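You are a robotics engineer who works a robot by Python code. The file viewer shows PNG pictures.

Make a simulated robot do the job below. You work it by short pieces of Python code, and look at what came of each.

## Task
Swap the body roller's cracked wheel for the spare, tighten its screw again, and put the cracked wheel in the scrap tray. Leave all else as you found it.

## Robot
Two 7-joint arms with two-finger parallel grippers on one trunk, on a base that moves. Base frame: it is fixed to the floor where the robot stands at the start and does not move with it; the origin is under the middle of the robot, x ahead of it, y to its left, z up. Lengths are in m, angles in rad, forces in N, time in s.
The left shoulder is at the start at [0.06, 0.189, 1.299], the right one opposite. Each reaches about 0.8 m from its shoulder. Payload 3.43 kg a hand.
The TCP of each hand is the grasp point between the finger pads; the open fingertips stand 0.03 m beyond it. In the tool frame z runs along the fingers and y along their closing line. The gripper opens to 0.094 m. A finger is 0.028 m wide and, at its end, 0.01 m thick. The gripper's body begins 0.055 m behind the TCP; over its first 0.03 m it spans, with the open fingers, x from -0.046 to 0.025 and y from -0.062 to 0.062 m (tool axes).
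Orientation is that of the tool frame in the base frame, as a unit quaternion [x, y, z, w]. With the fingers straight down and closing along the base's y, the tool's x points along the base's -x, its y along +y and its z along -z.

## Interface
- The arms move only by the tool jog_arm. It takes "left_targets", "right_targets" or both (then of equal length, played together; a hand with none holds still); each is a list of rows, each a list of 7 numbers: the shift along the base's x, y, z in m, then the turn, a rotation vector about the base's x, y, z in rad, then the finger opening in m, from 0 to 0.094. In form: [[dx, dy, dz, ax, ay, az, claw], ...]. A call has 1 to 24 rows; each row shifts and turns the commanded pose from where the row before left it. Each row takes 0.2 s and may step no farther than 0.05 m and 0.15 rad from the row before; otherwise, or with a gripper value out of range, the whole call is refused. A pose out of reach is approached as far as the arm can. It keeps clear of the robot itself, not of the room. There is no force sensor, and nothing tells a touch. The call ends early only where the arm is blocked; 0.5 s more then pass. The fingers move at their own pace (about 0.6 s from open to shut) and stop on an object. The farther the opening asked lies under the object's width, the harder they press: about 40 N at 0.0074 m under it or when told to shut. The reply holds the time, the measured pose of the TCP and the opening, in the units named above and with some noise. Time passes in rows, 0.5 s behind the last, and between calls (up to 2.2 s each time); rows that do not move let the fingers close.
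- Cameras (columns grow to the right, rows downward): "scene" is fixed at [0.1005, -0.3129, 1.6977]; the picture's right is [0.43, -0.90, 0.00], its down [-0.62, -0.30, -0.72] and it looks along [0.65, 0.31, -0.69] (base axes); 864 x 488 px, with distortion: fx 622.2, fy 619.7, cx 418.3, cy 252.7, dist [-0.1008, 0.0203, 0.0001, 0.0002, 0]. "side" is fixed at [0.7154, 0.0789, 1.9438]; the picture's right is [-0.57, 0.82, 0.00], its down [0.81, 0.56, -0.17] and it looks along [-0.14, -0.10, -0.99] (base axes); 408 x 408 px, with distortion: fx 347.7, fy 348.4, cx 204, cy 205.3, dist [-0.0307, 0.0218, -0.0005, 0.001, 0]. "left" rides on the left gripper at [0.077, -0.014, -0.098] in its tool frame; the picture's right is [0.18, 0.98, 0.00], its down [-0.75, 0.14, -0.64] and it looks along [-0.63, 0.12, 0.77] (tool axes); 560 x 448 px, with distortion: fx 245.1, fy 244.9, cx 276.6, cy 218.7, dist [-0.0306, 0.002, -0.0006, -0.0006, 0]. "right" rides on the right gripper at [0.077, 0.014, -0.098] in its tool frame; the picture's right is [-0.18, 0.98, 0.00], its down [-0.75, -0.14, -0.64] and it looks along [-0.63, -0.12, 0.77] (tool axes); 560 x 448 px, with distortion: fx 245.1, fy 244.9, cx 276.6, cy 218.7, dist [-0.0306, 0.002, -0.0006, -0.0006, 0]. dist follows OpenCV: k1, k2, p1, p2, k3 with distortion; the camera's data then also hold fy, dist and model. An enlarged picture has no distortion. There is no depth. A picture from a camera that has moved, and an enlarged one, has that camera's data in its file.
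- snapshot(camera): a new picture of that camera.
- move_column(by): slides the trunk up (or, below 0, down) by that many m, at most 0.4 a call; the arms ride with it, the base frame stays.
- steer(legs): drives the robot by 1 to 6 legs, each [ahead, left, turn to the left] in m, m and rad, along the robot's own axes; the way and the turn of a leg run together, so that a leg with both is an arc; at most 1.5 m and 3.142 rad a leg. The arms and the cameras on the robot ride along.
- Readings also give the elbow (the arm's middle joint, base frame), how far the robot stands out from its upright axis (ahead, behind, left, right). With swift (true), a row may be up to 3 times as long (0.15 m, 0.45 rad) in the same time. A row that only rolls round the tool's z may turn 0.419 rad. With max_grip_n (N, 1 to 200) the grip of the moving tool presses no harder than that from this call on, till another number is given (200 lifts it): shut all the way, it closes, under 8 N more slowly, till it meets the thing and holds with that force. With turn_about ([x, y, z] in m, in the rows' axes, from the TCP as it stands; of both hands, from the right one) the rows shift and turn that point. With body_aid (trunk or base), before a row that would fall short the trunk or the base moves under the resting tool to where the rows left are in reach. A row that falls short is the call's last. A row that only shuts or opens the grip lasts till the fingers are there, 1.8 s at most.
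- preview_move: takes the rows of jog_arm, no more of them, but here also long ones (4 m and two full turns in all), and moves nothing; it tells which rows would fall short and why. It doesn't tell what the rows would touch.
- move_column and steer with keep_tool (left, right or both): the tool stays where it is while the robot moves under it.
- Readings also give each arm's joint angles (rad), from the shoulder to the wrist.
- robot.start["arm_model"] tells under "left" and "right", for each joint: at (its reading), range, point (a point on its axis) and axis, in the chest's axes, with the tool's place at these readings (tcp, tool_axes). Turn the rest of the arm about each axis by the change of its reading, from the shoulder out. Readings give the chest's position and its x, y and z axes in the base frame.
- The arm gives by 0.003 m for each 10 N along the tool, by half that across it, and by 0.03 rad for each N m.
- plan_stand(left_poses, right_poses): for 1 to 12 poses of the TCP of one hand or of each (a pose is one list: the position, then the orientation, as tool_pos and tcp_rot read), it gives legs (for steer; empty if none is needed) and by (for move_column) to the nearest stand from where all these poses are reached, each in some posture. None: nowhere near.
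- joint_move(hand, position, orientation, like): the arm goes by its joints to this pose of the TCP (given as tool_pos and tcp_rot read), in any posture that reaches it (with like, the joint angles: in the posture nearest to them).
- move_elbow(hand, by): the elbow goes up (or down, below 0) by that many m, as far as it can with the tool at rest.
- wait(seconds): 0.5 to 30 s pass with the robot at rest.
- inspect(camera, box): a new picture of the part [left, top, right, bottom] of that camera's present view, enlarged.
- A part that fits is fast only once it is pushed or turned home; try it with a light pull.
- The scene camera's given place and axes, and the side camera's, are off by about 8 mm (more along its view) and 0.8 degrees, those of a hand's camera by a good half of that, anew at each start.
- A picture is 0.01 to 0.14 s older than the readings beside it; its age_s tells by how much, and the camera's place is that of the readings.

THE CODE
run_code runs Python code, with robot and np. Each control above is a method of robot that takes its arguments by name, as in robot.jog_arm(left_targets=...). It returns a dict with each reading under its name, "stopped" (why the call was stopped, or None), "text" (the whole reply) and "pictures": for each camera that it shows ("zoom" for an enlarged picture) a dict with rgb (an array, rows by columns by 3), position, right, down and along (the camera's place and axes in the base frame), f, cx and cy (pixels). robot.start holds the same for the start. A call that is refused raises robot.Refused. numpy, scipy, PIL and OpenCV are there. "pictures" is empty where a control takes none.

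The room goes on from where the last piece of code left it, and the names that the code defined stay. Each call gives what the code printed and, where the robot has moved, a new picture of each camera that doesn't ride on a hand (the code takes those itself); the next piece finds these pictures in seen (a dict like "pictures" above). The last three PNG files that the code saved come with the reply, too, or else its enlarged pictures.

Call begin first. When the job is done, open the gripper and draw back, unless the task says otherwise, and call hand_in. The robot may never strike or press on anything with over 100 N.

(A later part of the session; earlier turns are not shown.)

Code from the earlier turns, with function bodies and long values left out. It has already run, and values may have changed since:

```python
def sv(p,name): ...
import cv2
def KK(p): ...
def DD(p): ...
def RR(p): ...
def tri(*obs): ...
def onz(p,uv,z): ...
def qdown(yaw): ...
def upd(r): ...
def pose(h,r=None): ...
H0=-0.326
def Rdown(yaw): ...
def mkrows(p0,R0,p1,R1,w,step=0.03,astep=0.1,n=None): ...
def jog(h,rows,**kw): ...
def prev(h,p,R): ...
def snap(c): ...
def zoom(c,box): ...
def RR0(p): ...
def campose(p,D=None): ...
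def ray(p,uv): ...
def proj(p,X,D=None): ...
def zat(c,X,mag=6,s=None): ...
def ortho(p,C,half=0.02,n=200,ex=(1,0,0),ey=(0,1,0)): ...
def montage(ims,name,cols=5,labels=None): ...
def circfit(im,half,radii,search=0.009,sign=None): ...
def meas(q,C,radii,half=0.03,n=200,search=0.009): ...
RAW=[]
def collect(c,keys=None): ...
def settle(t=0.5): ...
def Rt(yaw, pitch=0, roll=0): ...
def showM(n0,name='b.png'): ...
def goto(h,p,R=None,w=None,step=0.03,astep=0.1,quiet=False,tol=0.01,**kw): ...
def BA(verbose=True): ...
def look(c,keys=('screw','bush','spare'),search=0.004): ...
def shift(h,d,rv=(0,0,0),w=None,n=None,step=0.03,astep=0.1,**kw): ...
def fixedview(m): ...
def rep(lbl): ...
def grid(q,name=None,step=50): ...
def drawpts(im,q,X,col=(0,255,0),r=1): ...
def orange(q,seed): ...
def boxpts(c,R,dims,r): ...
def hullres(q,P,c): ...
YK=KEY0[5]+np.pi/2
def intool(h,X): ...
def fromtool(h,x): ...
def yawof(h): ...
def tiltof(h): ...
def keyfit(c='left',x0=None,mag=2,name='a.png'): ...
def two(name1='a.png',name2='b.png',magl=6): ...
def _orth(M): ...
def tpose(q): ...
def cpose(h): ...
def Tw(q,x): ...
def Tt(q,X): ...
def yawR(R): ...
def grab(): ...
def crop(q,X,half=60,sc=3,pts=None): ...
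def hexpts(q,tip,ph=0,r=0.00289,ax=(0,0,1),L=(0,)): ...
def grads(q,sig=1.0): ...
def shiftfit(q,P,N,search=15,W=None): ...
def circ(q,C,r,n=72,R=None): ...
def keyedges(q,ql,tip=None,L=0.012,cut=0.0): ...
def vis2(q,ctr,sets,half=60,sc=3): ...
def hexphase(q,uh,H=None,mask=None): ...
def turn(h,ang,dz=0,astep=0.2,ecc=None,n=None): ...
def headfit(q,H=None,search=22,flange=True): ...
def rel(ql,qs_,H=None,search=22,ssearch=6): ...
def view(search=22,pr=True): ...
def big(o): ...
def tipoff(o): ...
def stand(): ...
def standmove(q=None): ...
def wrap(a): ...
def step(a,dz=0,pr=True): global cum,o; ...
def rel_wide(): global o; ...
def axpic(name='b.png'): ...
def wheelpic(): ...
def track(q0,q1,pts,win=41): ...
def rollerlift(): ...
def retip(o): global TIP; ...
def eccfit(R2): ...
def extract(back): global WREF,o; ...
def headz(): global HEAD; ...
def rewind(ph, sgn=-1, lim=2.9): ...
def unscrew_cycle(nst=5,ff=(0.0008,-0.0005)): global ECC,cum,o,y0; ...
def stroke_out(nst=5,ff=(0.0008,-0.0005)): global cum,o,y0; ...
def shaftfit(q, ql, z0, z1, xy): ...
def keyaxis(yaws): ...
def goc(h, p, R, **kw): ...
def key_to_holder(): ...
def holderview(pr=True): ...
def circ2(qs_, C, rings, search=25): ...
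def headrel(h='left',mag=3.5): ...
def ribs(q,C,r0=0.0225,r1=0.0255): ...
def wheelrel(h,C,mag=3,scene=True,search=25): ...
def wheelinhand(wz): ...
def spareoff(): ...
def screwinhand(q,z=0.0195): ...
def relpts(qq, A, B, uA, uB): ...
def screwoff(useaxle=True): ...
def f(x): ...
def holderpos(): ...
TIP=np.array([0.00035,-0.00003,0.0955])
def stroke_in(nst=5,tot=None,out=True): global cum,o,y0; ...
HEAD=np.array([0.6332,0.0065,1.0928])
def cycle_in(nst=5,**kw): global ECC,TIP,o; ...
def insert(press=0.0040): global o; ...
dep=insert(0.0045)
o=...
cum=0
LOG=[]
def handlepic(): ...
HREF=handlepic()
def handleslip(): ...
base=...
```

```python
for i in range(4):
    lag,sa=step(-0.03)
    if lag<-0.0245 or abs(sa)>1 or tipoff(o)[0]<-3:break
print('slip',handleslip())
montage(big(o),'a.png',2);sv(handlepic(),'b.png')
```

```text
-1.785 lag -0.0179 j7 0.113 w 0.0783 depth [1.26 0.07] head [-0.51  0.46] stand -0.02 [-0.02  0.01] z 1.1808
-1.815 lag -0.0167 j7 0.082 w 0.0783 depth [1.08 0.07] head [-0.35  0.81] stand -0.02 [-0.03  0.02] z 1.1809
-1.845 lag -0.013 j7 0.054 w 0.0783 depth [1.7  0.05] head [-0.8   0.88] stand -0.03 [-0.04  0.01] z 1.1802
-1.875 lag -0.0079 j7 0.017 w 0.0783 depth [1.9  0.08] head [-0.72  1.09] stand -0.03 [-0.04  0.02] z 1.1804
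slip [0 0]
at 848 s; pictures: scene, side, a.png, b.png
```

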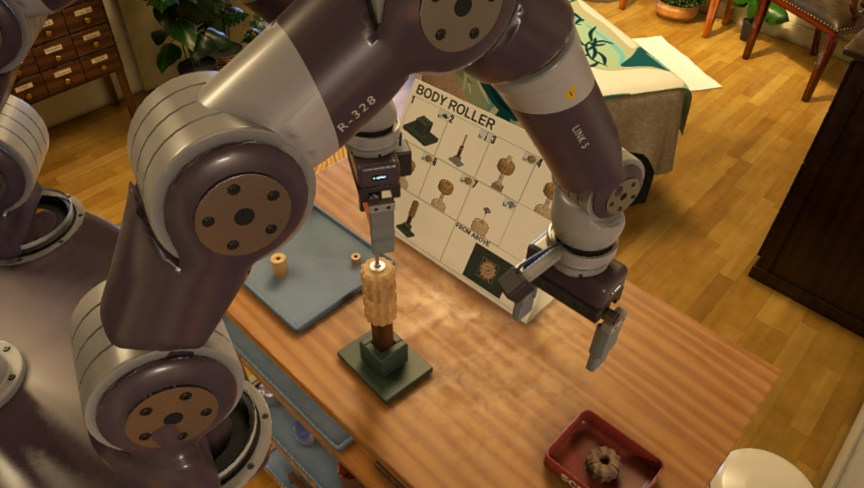

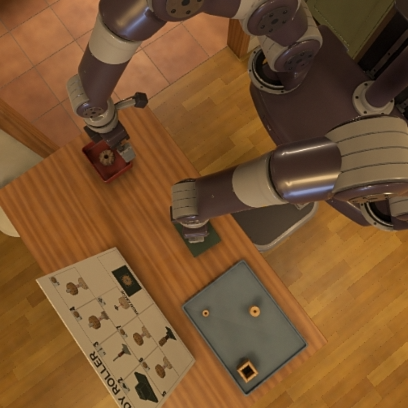

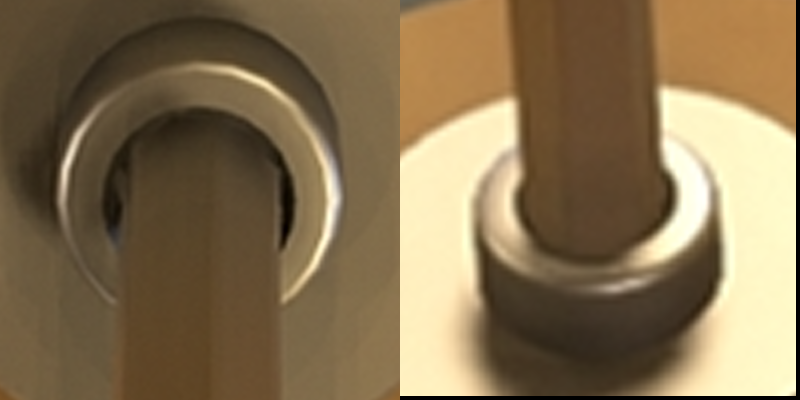

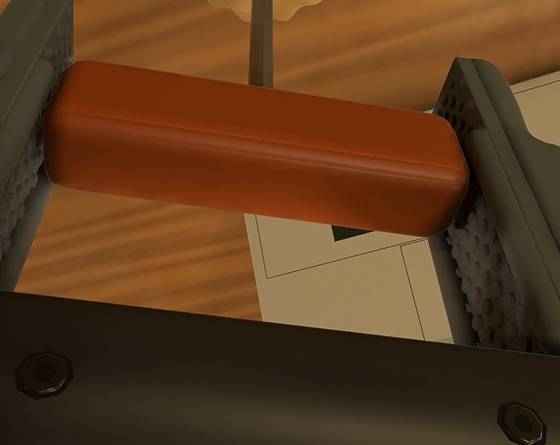

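```python
ims=[big(o)[0]];CUMEND=cum;YEND=o['yaw']
for i in range(7):
    lag,sa=step(0.05);ims.append(big(o)[0])
montage(ims,'c.png',4)
if extract(0.0):
    print(headz());print('key phase at the end of the stroke',np.degrees((YEND+np.pi)%(np.pi/3)))
montage(o['ims']+[vis2(o['ql'],o['heads'][0],[(o['ph'][2][::2],(0,255,0))],40,4)] if 'ph' in o else o['ims'],'a.png',3);sv(o['qs'],'b.png')
```

```text
-1.825 lag -0.0049 j7 0.065 w 0.0783 depth [1.42 0.08] head [-0.68  1.11] stand -0.03 [-0.04  0.01] z 1.1802
-1.775 lag -0.0106 j7 0.119 w 0.0783 depth [1.4 0.1] head [-0.6   0.75] stand -0.04 [-0.04  0.02] z 1.1807
-1.725 lag -0.0107 j7 0.166 w 0.0783 depth [0.92 0.1 ] head [-0.67  0.71] stand -0.04 [-0.04  0.02] z 1.1808
-1.675 lag -0.0129 j7 0.223 w 0.0783 depth [0.91 0.14] head [-0.83  0.36] stand -0.04 [-0.04  0.02] z 1.1815
-1.625 lag -0.0072 j7 0.264 w 0.0783 depth [0.86 0.15] head [-0.71  0.61] stand -0.04 [-0.04  0.02] z 1.1815
-1.575 lag 0.0004 j7 0.307 w 0.0783 depth [1.05 0.12] head [-0.51  0.36] stand -0.04 [-0.04  0.02] z 1.1807
-1.525 lag -0.0028 j7 0.361 w 0.0783 depth [1.45 0.12] head [-0.42  0.  ] stand -0.04 [-0.04  0.02] z 1.18
something came along [1.7 1.8 1.6 1.5] [0.42 0.15] [0.0006 0.0021 0.    ]
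at 858 s; pictures: scene, side, c.png, a.png, b.png
```

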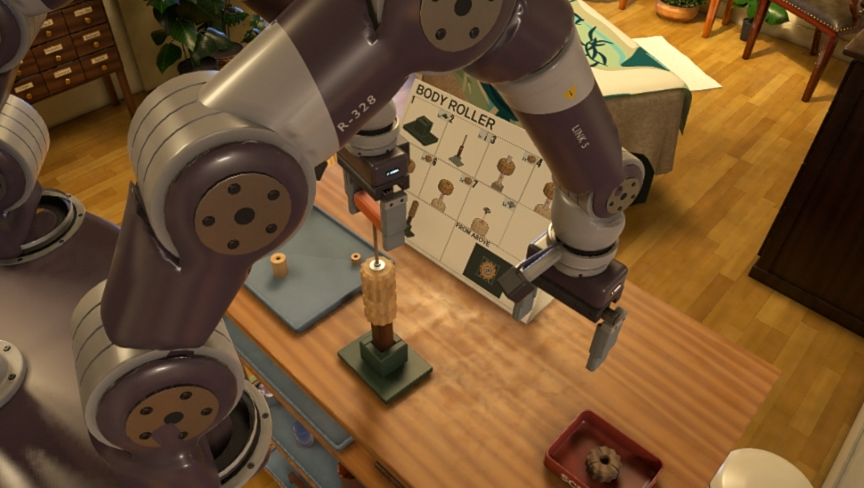

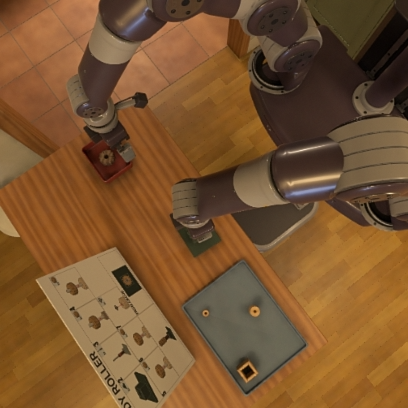

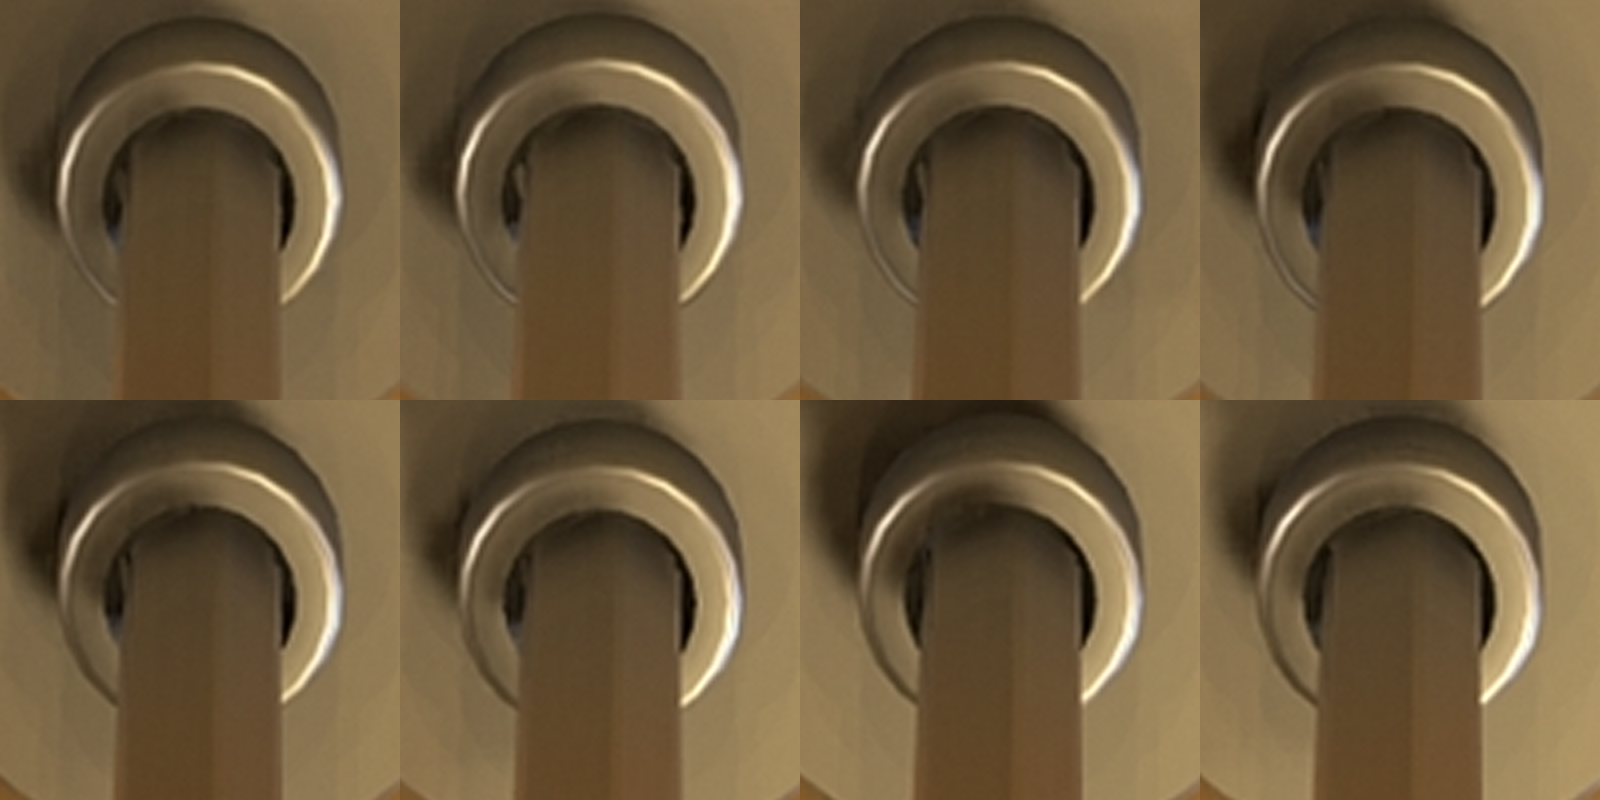

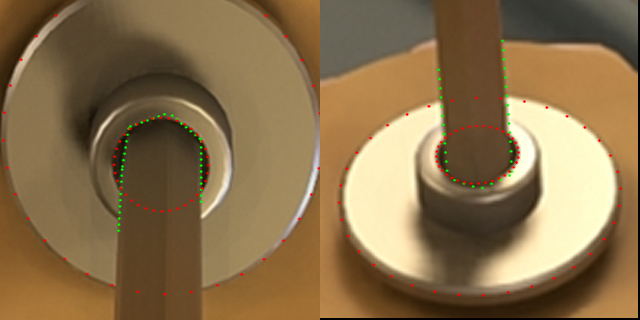

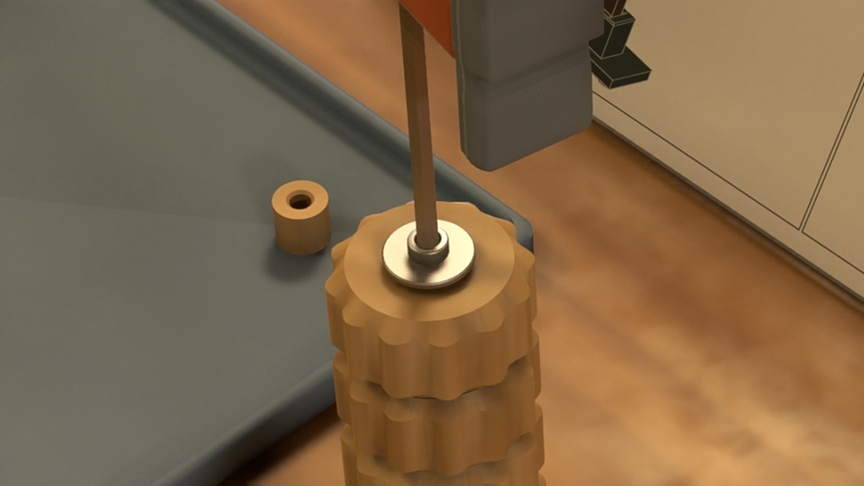

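```python
shift('left',[0,0,-0.003]);settle();print(rollerlift())
step(0.06);step(0.06)
if extract(0.0):
    print(headz());print('key phase at the end of the stroke',np.degrees((YEND+np.pi)%(np.pi/3)))
montage(o['ims']+[vis2(o['ql'],o['heads'][0],[(o['ph'][2][::2],(0,255,0))],40,4)] if 'ph' in o else o['ims'],'a.png',3);sv(o['qs'],'b.png')
```

```text
[-0.5 -0.3 -0.4 -0.6]
-1.465 lag -0.0032 j7 0.424 w 0.0783 depth [0.45 0.13] head [-1.16  0.45] stand -0.04 [-0.04  0.02] z 1.1813
-1.405 lag -0.003 j7 0.483 w 0.0783 depth [ 0.77 -0.  ] head [-1.15  0.64] stand -0.04 [-0.05  0.02] z 1.1816
out: d [-0.79  1.66 10.92] d0 [-0.66  1.6  10.68] tipL [ 0.75  -3.625] head [-0.16 -0.25] socket phase [30.2327 33.    ] key phase 36.60400596210598
[0.6333 0.0064 1.0888]
key phase at the end of the stroke 9.964308294106301
at 866 s; pictures: scene, side, a.png, b.png
```

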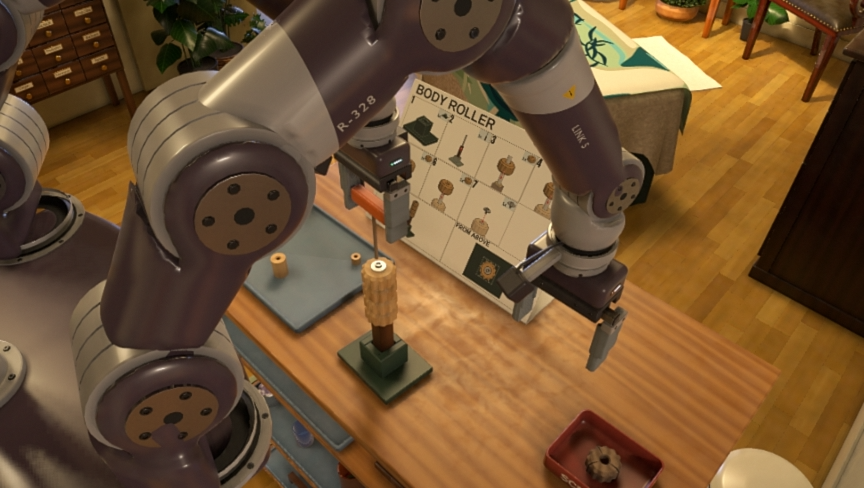

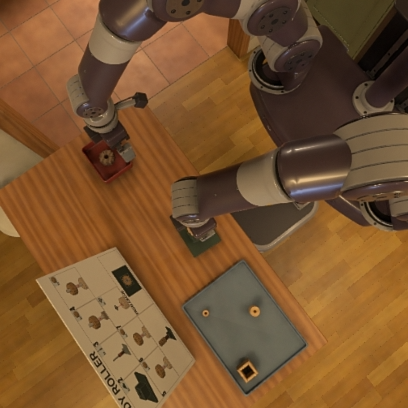

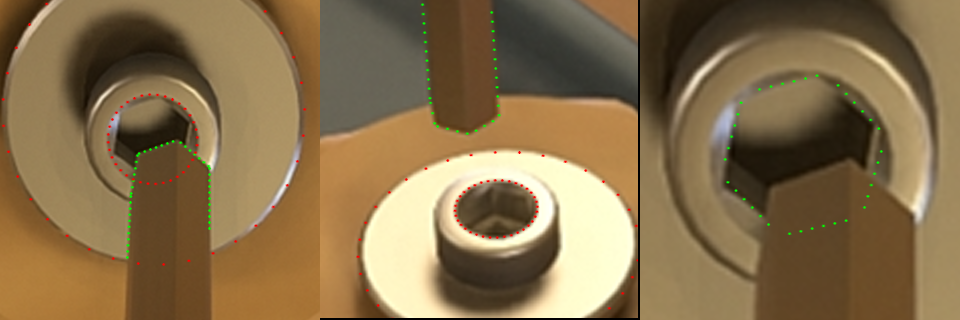

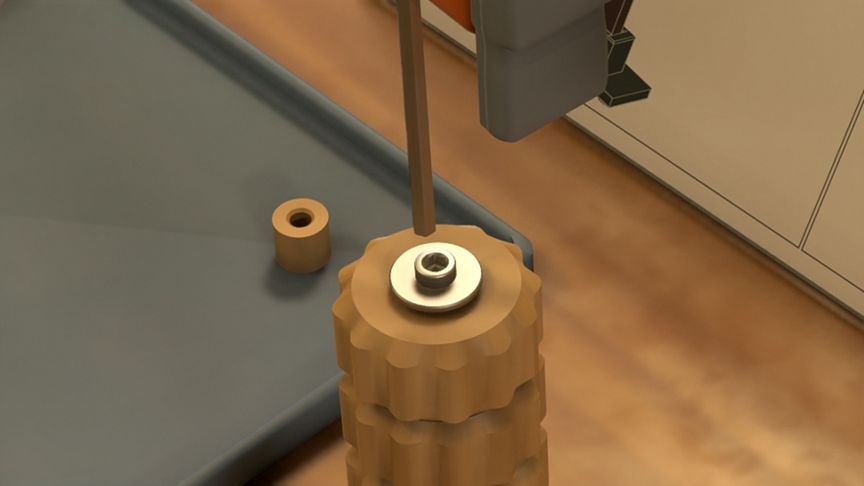

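```python
retip(o);print(TIP)
shift('left',[0,0,0.014]);settle()
q0=RAW[3][1];q1=zat('scene',HEAD,6);Hc=np.array([0.6332,0.0065,1.0887])
u0,_,_=headfit(q0,Hc);u1,_,_=headfit(q1,Hc);print('head px then/now',u0-proj(q0,Hc),u1-proj(q1,Hc))
montage([vis2(q0,proj(q0,Hc),[],60,4),vis2(q1,proj(q1,Hc),[],60,4)],'b.png',2)
tl=keyaxis([-0.2,-1.9,-3.35,1.2]);print(tl)
o=view()
```

```text
[0.0011 0.0001 0.0955]
head px then/now [ 0.125 -0.125] [ 0.5  -0.25]
-0.19 [(np.float64(-3.875), array([-3.04, -3.36])), (np.float64(-2.375), array([-2.92, -3.22]))]
-1.89 [(np.float64(-6.875), array([-2.97,  3.43])), (np.float64(-6.25), array([-2.85,  3.29]))]
2.94 [(np.float64(9.625), array([3.09, 3.4 ])), (np.float64(8.875), array([2.96, 3.26]))]
1.2 [(np.float64(2.5), array([ 2.77, -3.58])), (np.float64(2.75), array([ 2.66, -3.43]))]
[[1.9479 0.255  0.4253]
 [1.7971 0.1304 0.8197]]
[-0.003  -0.0025]
d0 [-0.58  0.46 24.37] d [-0.59  0.35 24.54] tipL [ 1. -1.] head(scene) [ 0.09 -0.09] yaw 1.1954 tilt [-0.0022  0.0073] z 1.2086 j7 2.093
at 877 s; pictures: scene, side, b.png, a.png
```

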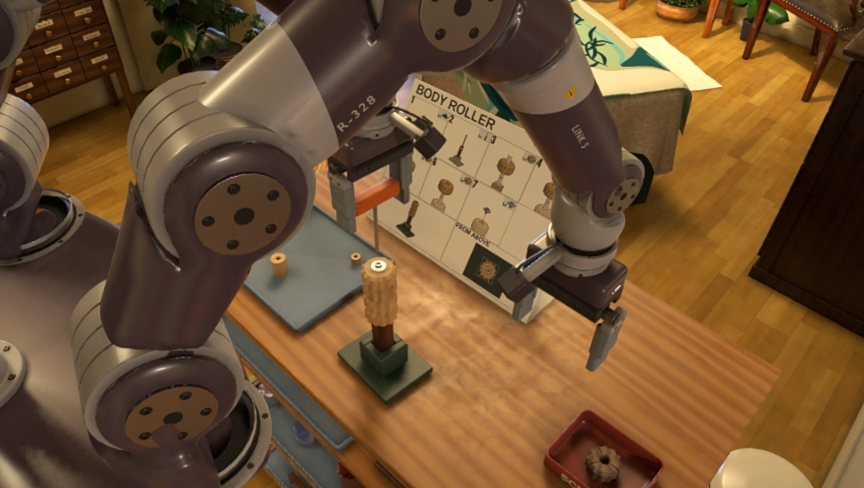

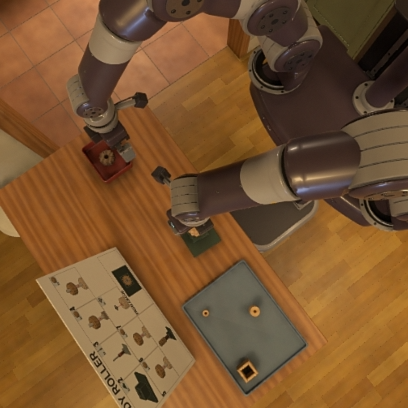

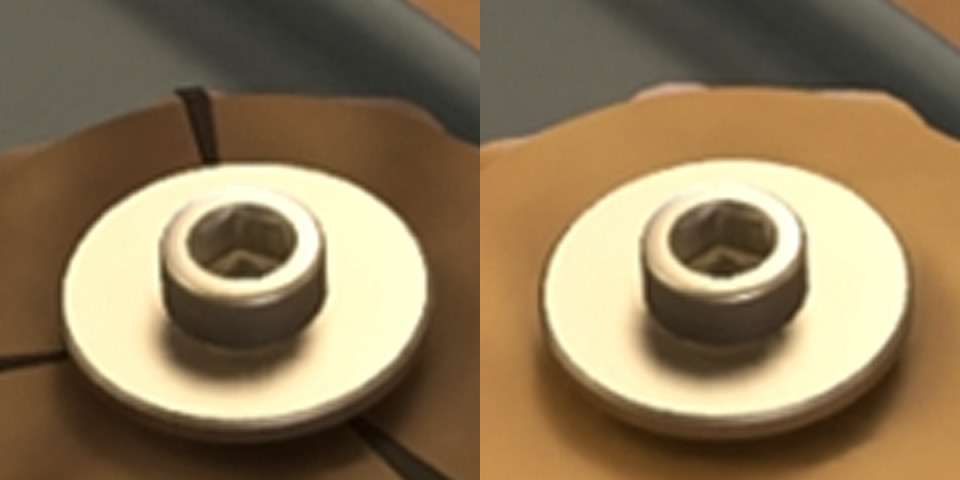

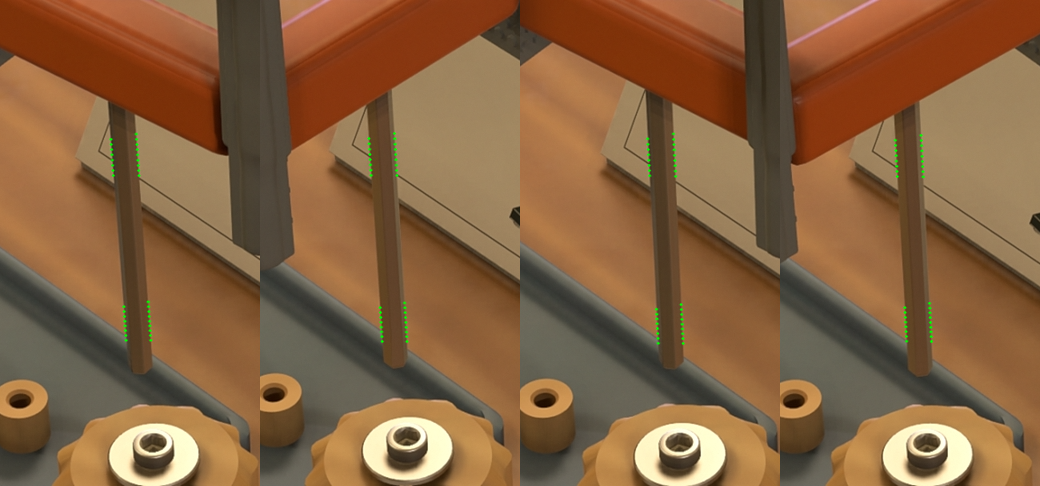

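```python
retip(o);KAX=np.array([-0.003,0,1.]);ECC=np.array([TIP[0],0,0])
key_to_holder()
d,im=holderview();ims=[im]
shift('left',[-d[0],-d[1],0.006-d[2]]);settle();d,im=holderview();ims.append(im)
for k in range(4):
    if np.linalg.norm(d[:2])<0.0005:break
    shift('left',[-0.6*d[0],-0.6*d[1],0]);settle();d,im=holderview()
if np.linalg.norm(d[:2])<0.001:
    upd(robot.move_column(by=-0.014));settle();d,im=holderview();ims.append(im)
montage(ims,'a.png',3);print(cpose('left')[0])
```

```text
left err mm [ 1.2 -0.3 -0.1] rot [ 0.0022 -0.0027  0.0023] [0.0, 0.108, 0.529, 1.812, 0.002, 0.689, 1.564]
trunk up by 0.044
left err mm [-2.6 -0.7  1.1] rot [ 0.0021 -0.0021  0.0031] [0.199, 0.408, 0.67, 1.67, 0.005, 0.391, 1.363]
tip-holder mm [-3.06 -1.24 16.73] tipL [ 0.    -0.375] holder off [0.49 0.64 0.  ] axis [0.0018 0.0022] [0.199, 0.419, 0.672, 1.67, 0.005, 0.377, 1.363]
tip-holder mm [ 1.11 -0.88  5.78] tipL [-0.5   -0.625] holder off [0.23 1.99 0.  ] axis [-0.0014  0.0046] [0.201, 0.459, 0.674, 1.639, 0.005, 0.37, 1.361]
tip-holder mm [ 0.21 -0.19  6.87] tipL [-0.5   -0.875] holder off [-0.2   1.05  0.  ] axis [-0.0018  0.0045] [0.204, 0.456, 0.675, 1.642, 0.005, 0.368, 1.36]
tip-holder mm [ 0.16 -0.2  -7.89] tipL [-0.5  -2.25] holder off [1.03 1.23 0.  ] axis [-0.0013  0.0025] [0.204, 0.452, 0.674, 1.644, 0.005, 0.372, 1.36]
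[0.7345 0.2853 0.9849]
at 888 s; pictures: scene, side, a.png
```

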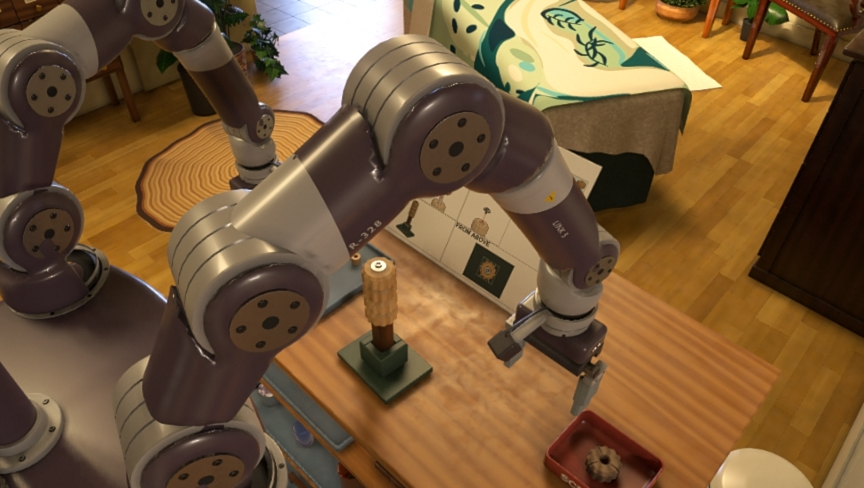

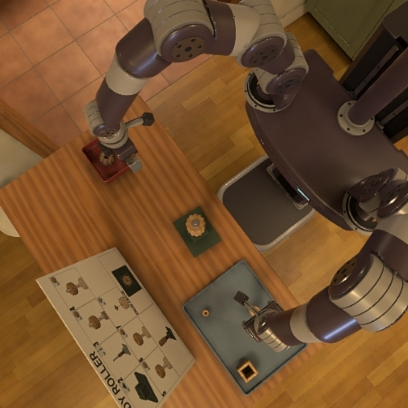

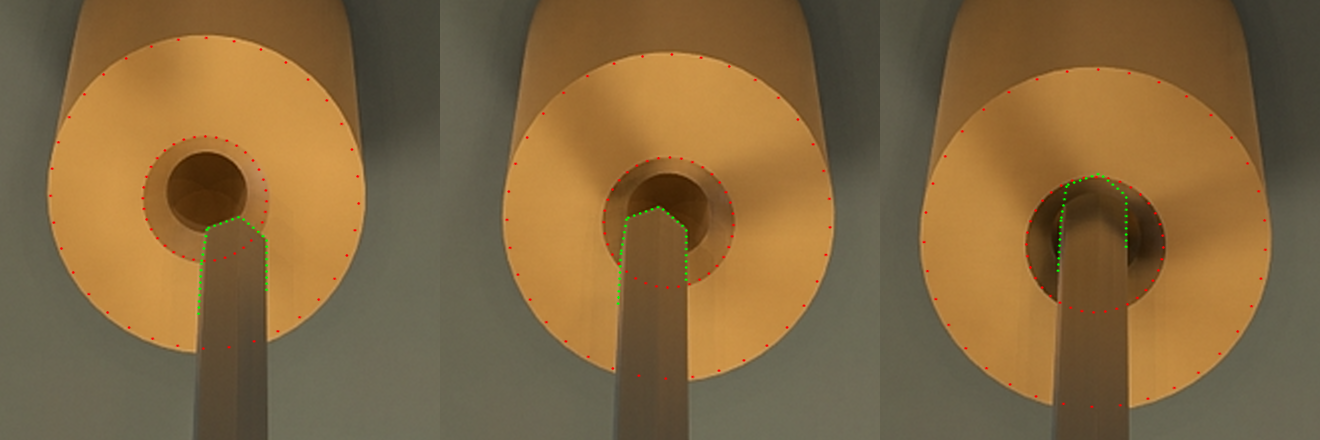

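```python
upd(robot.move_column(by=-0.015));settle()
upd(robot.move_column(by=-(cpose('left')[0][2]-0.9545)));settle();print(cpose('left')[0])
shift('left',[0,0,0],w=0.083);shift('left',[0,0,0],w=0.094);settle()
upd(robot.move_column(by=0.075));settle()
keyfit(name='c.png')
goc('left',np.array([0.72,0.30,1.12]),Rdown(YK))
goc('left',np.array([0.66,0.38,1.21]),Rdown(H0))
goc('right',np.array([0.56,-0.16,1.22]),Rt(H0))
goc('right',np.array([0.54,-0.07,1.25]),Rt(H0))
settle(2.0)
print(standmove())
sv(zoom('scene',[230,190,470,410]),'a.png');sv(zoom('side',[70,120,320,400]),'b.png');sv(zoom('scene',[520,390,690,488]),'c.png')
```

```text
[0.7331 0.2849 0.9547]
key [0.7327 0.2864 0.9541] yaw -0.3164330717300121 med res 0.22647459249648821 minus tcp mm [ -1.7557   3.4086 -73.7304] dyaw 0.014553087232627604
left err mm [-1.6  2.1  1.4] rot [ 0.0011 -0.0001  0.0026] [0.246, 0.194, 0.593, 1.789, 0.003, 0.565, 1.316]
left err mm [-0.4 -3.3 -1.8] rot [-0.0039  0.0002 -0.0011] [0.499, -0.105, 0.501, 1.995, 0.005, 0.754, -0.504]
right err mm [-2.3 -0.4  0.9] rot [-0.002  -0.0054 -0.0012] [0.084, 0.152, 0.201, 1.993, 0.002, 0.794, -0.086]
right err mm [2.  0.8 0.7] rot [-0.      0.0059  0.002 ] [-0.183, 0.0, 0.18, 2.098, 0.0, 0.871, 0.182]
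(np.float64(-0.05), array([-0.03,  0.03]))
at 906 s; pictures: scene, side, a.png, b.png, c.png
```

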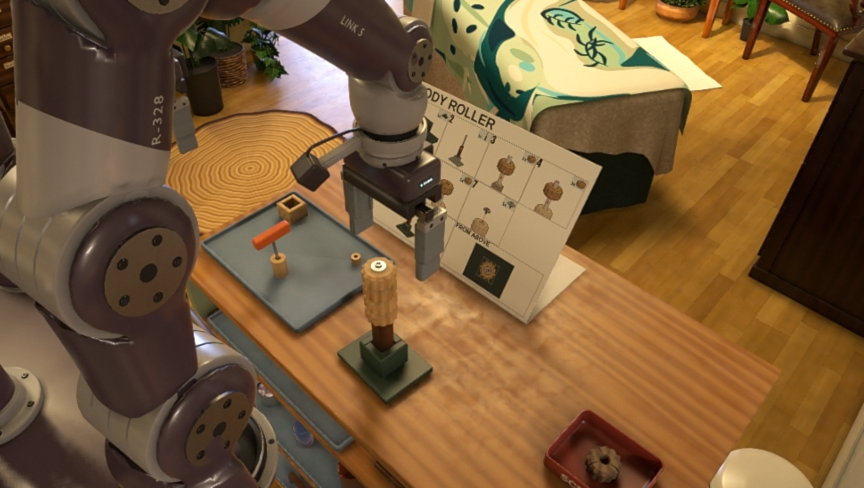

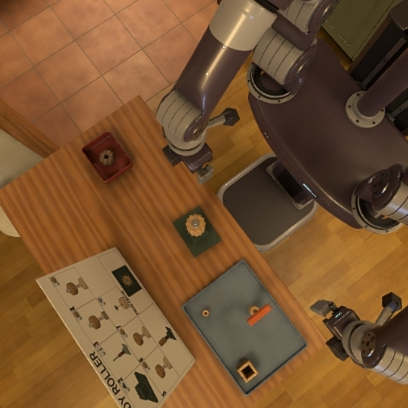

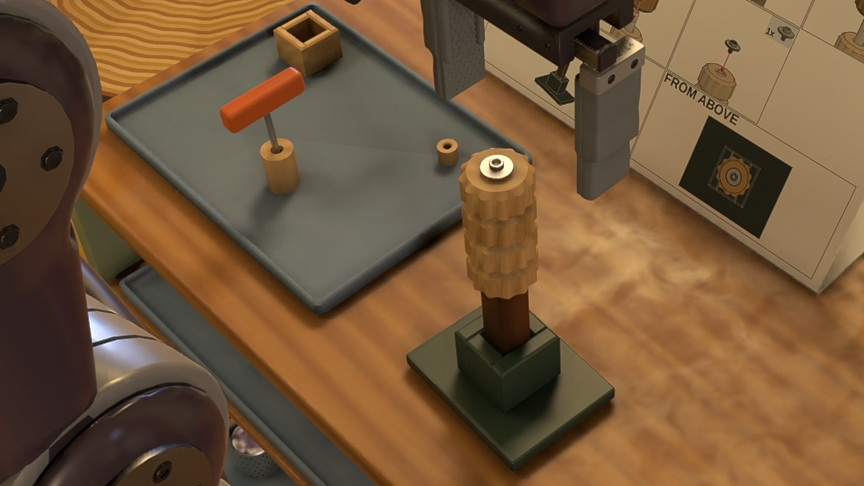

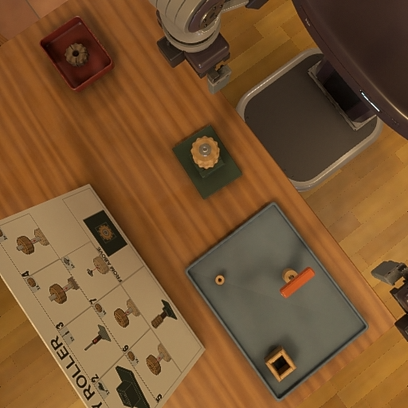

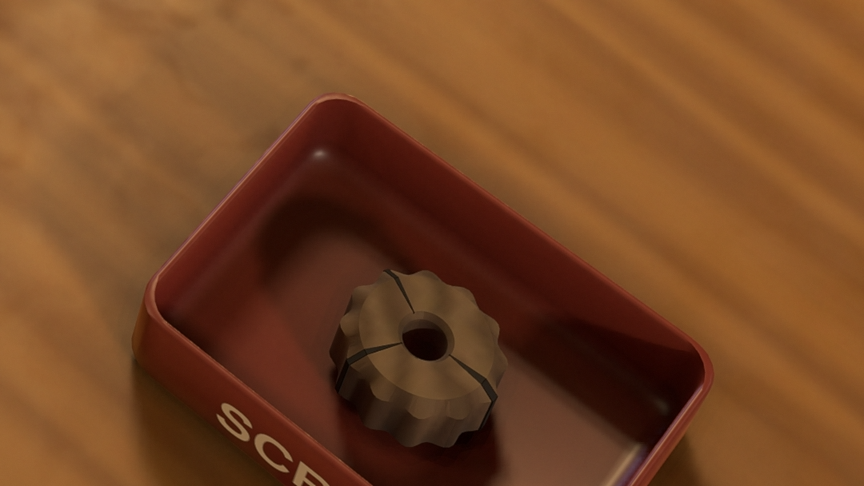

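Request:
hand_in()

```text
Handed in.
```

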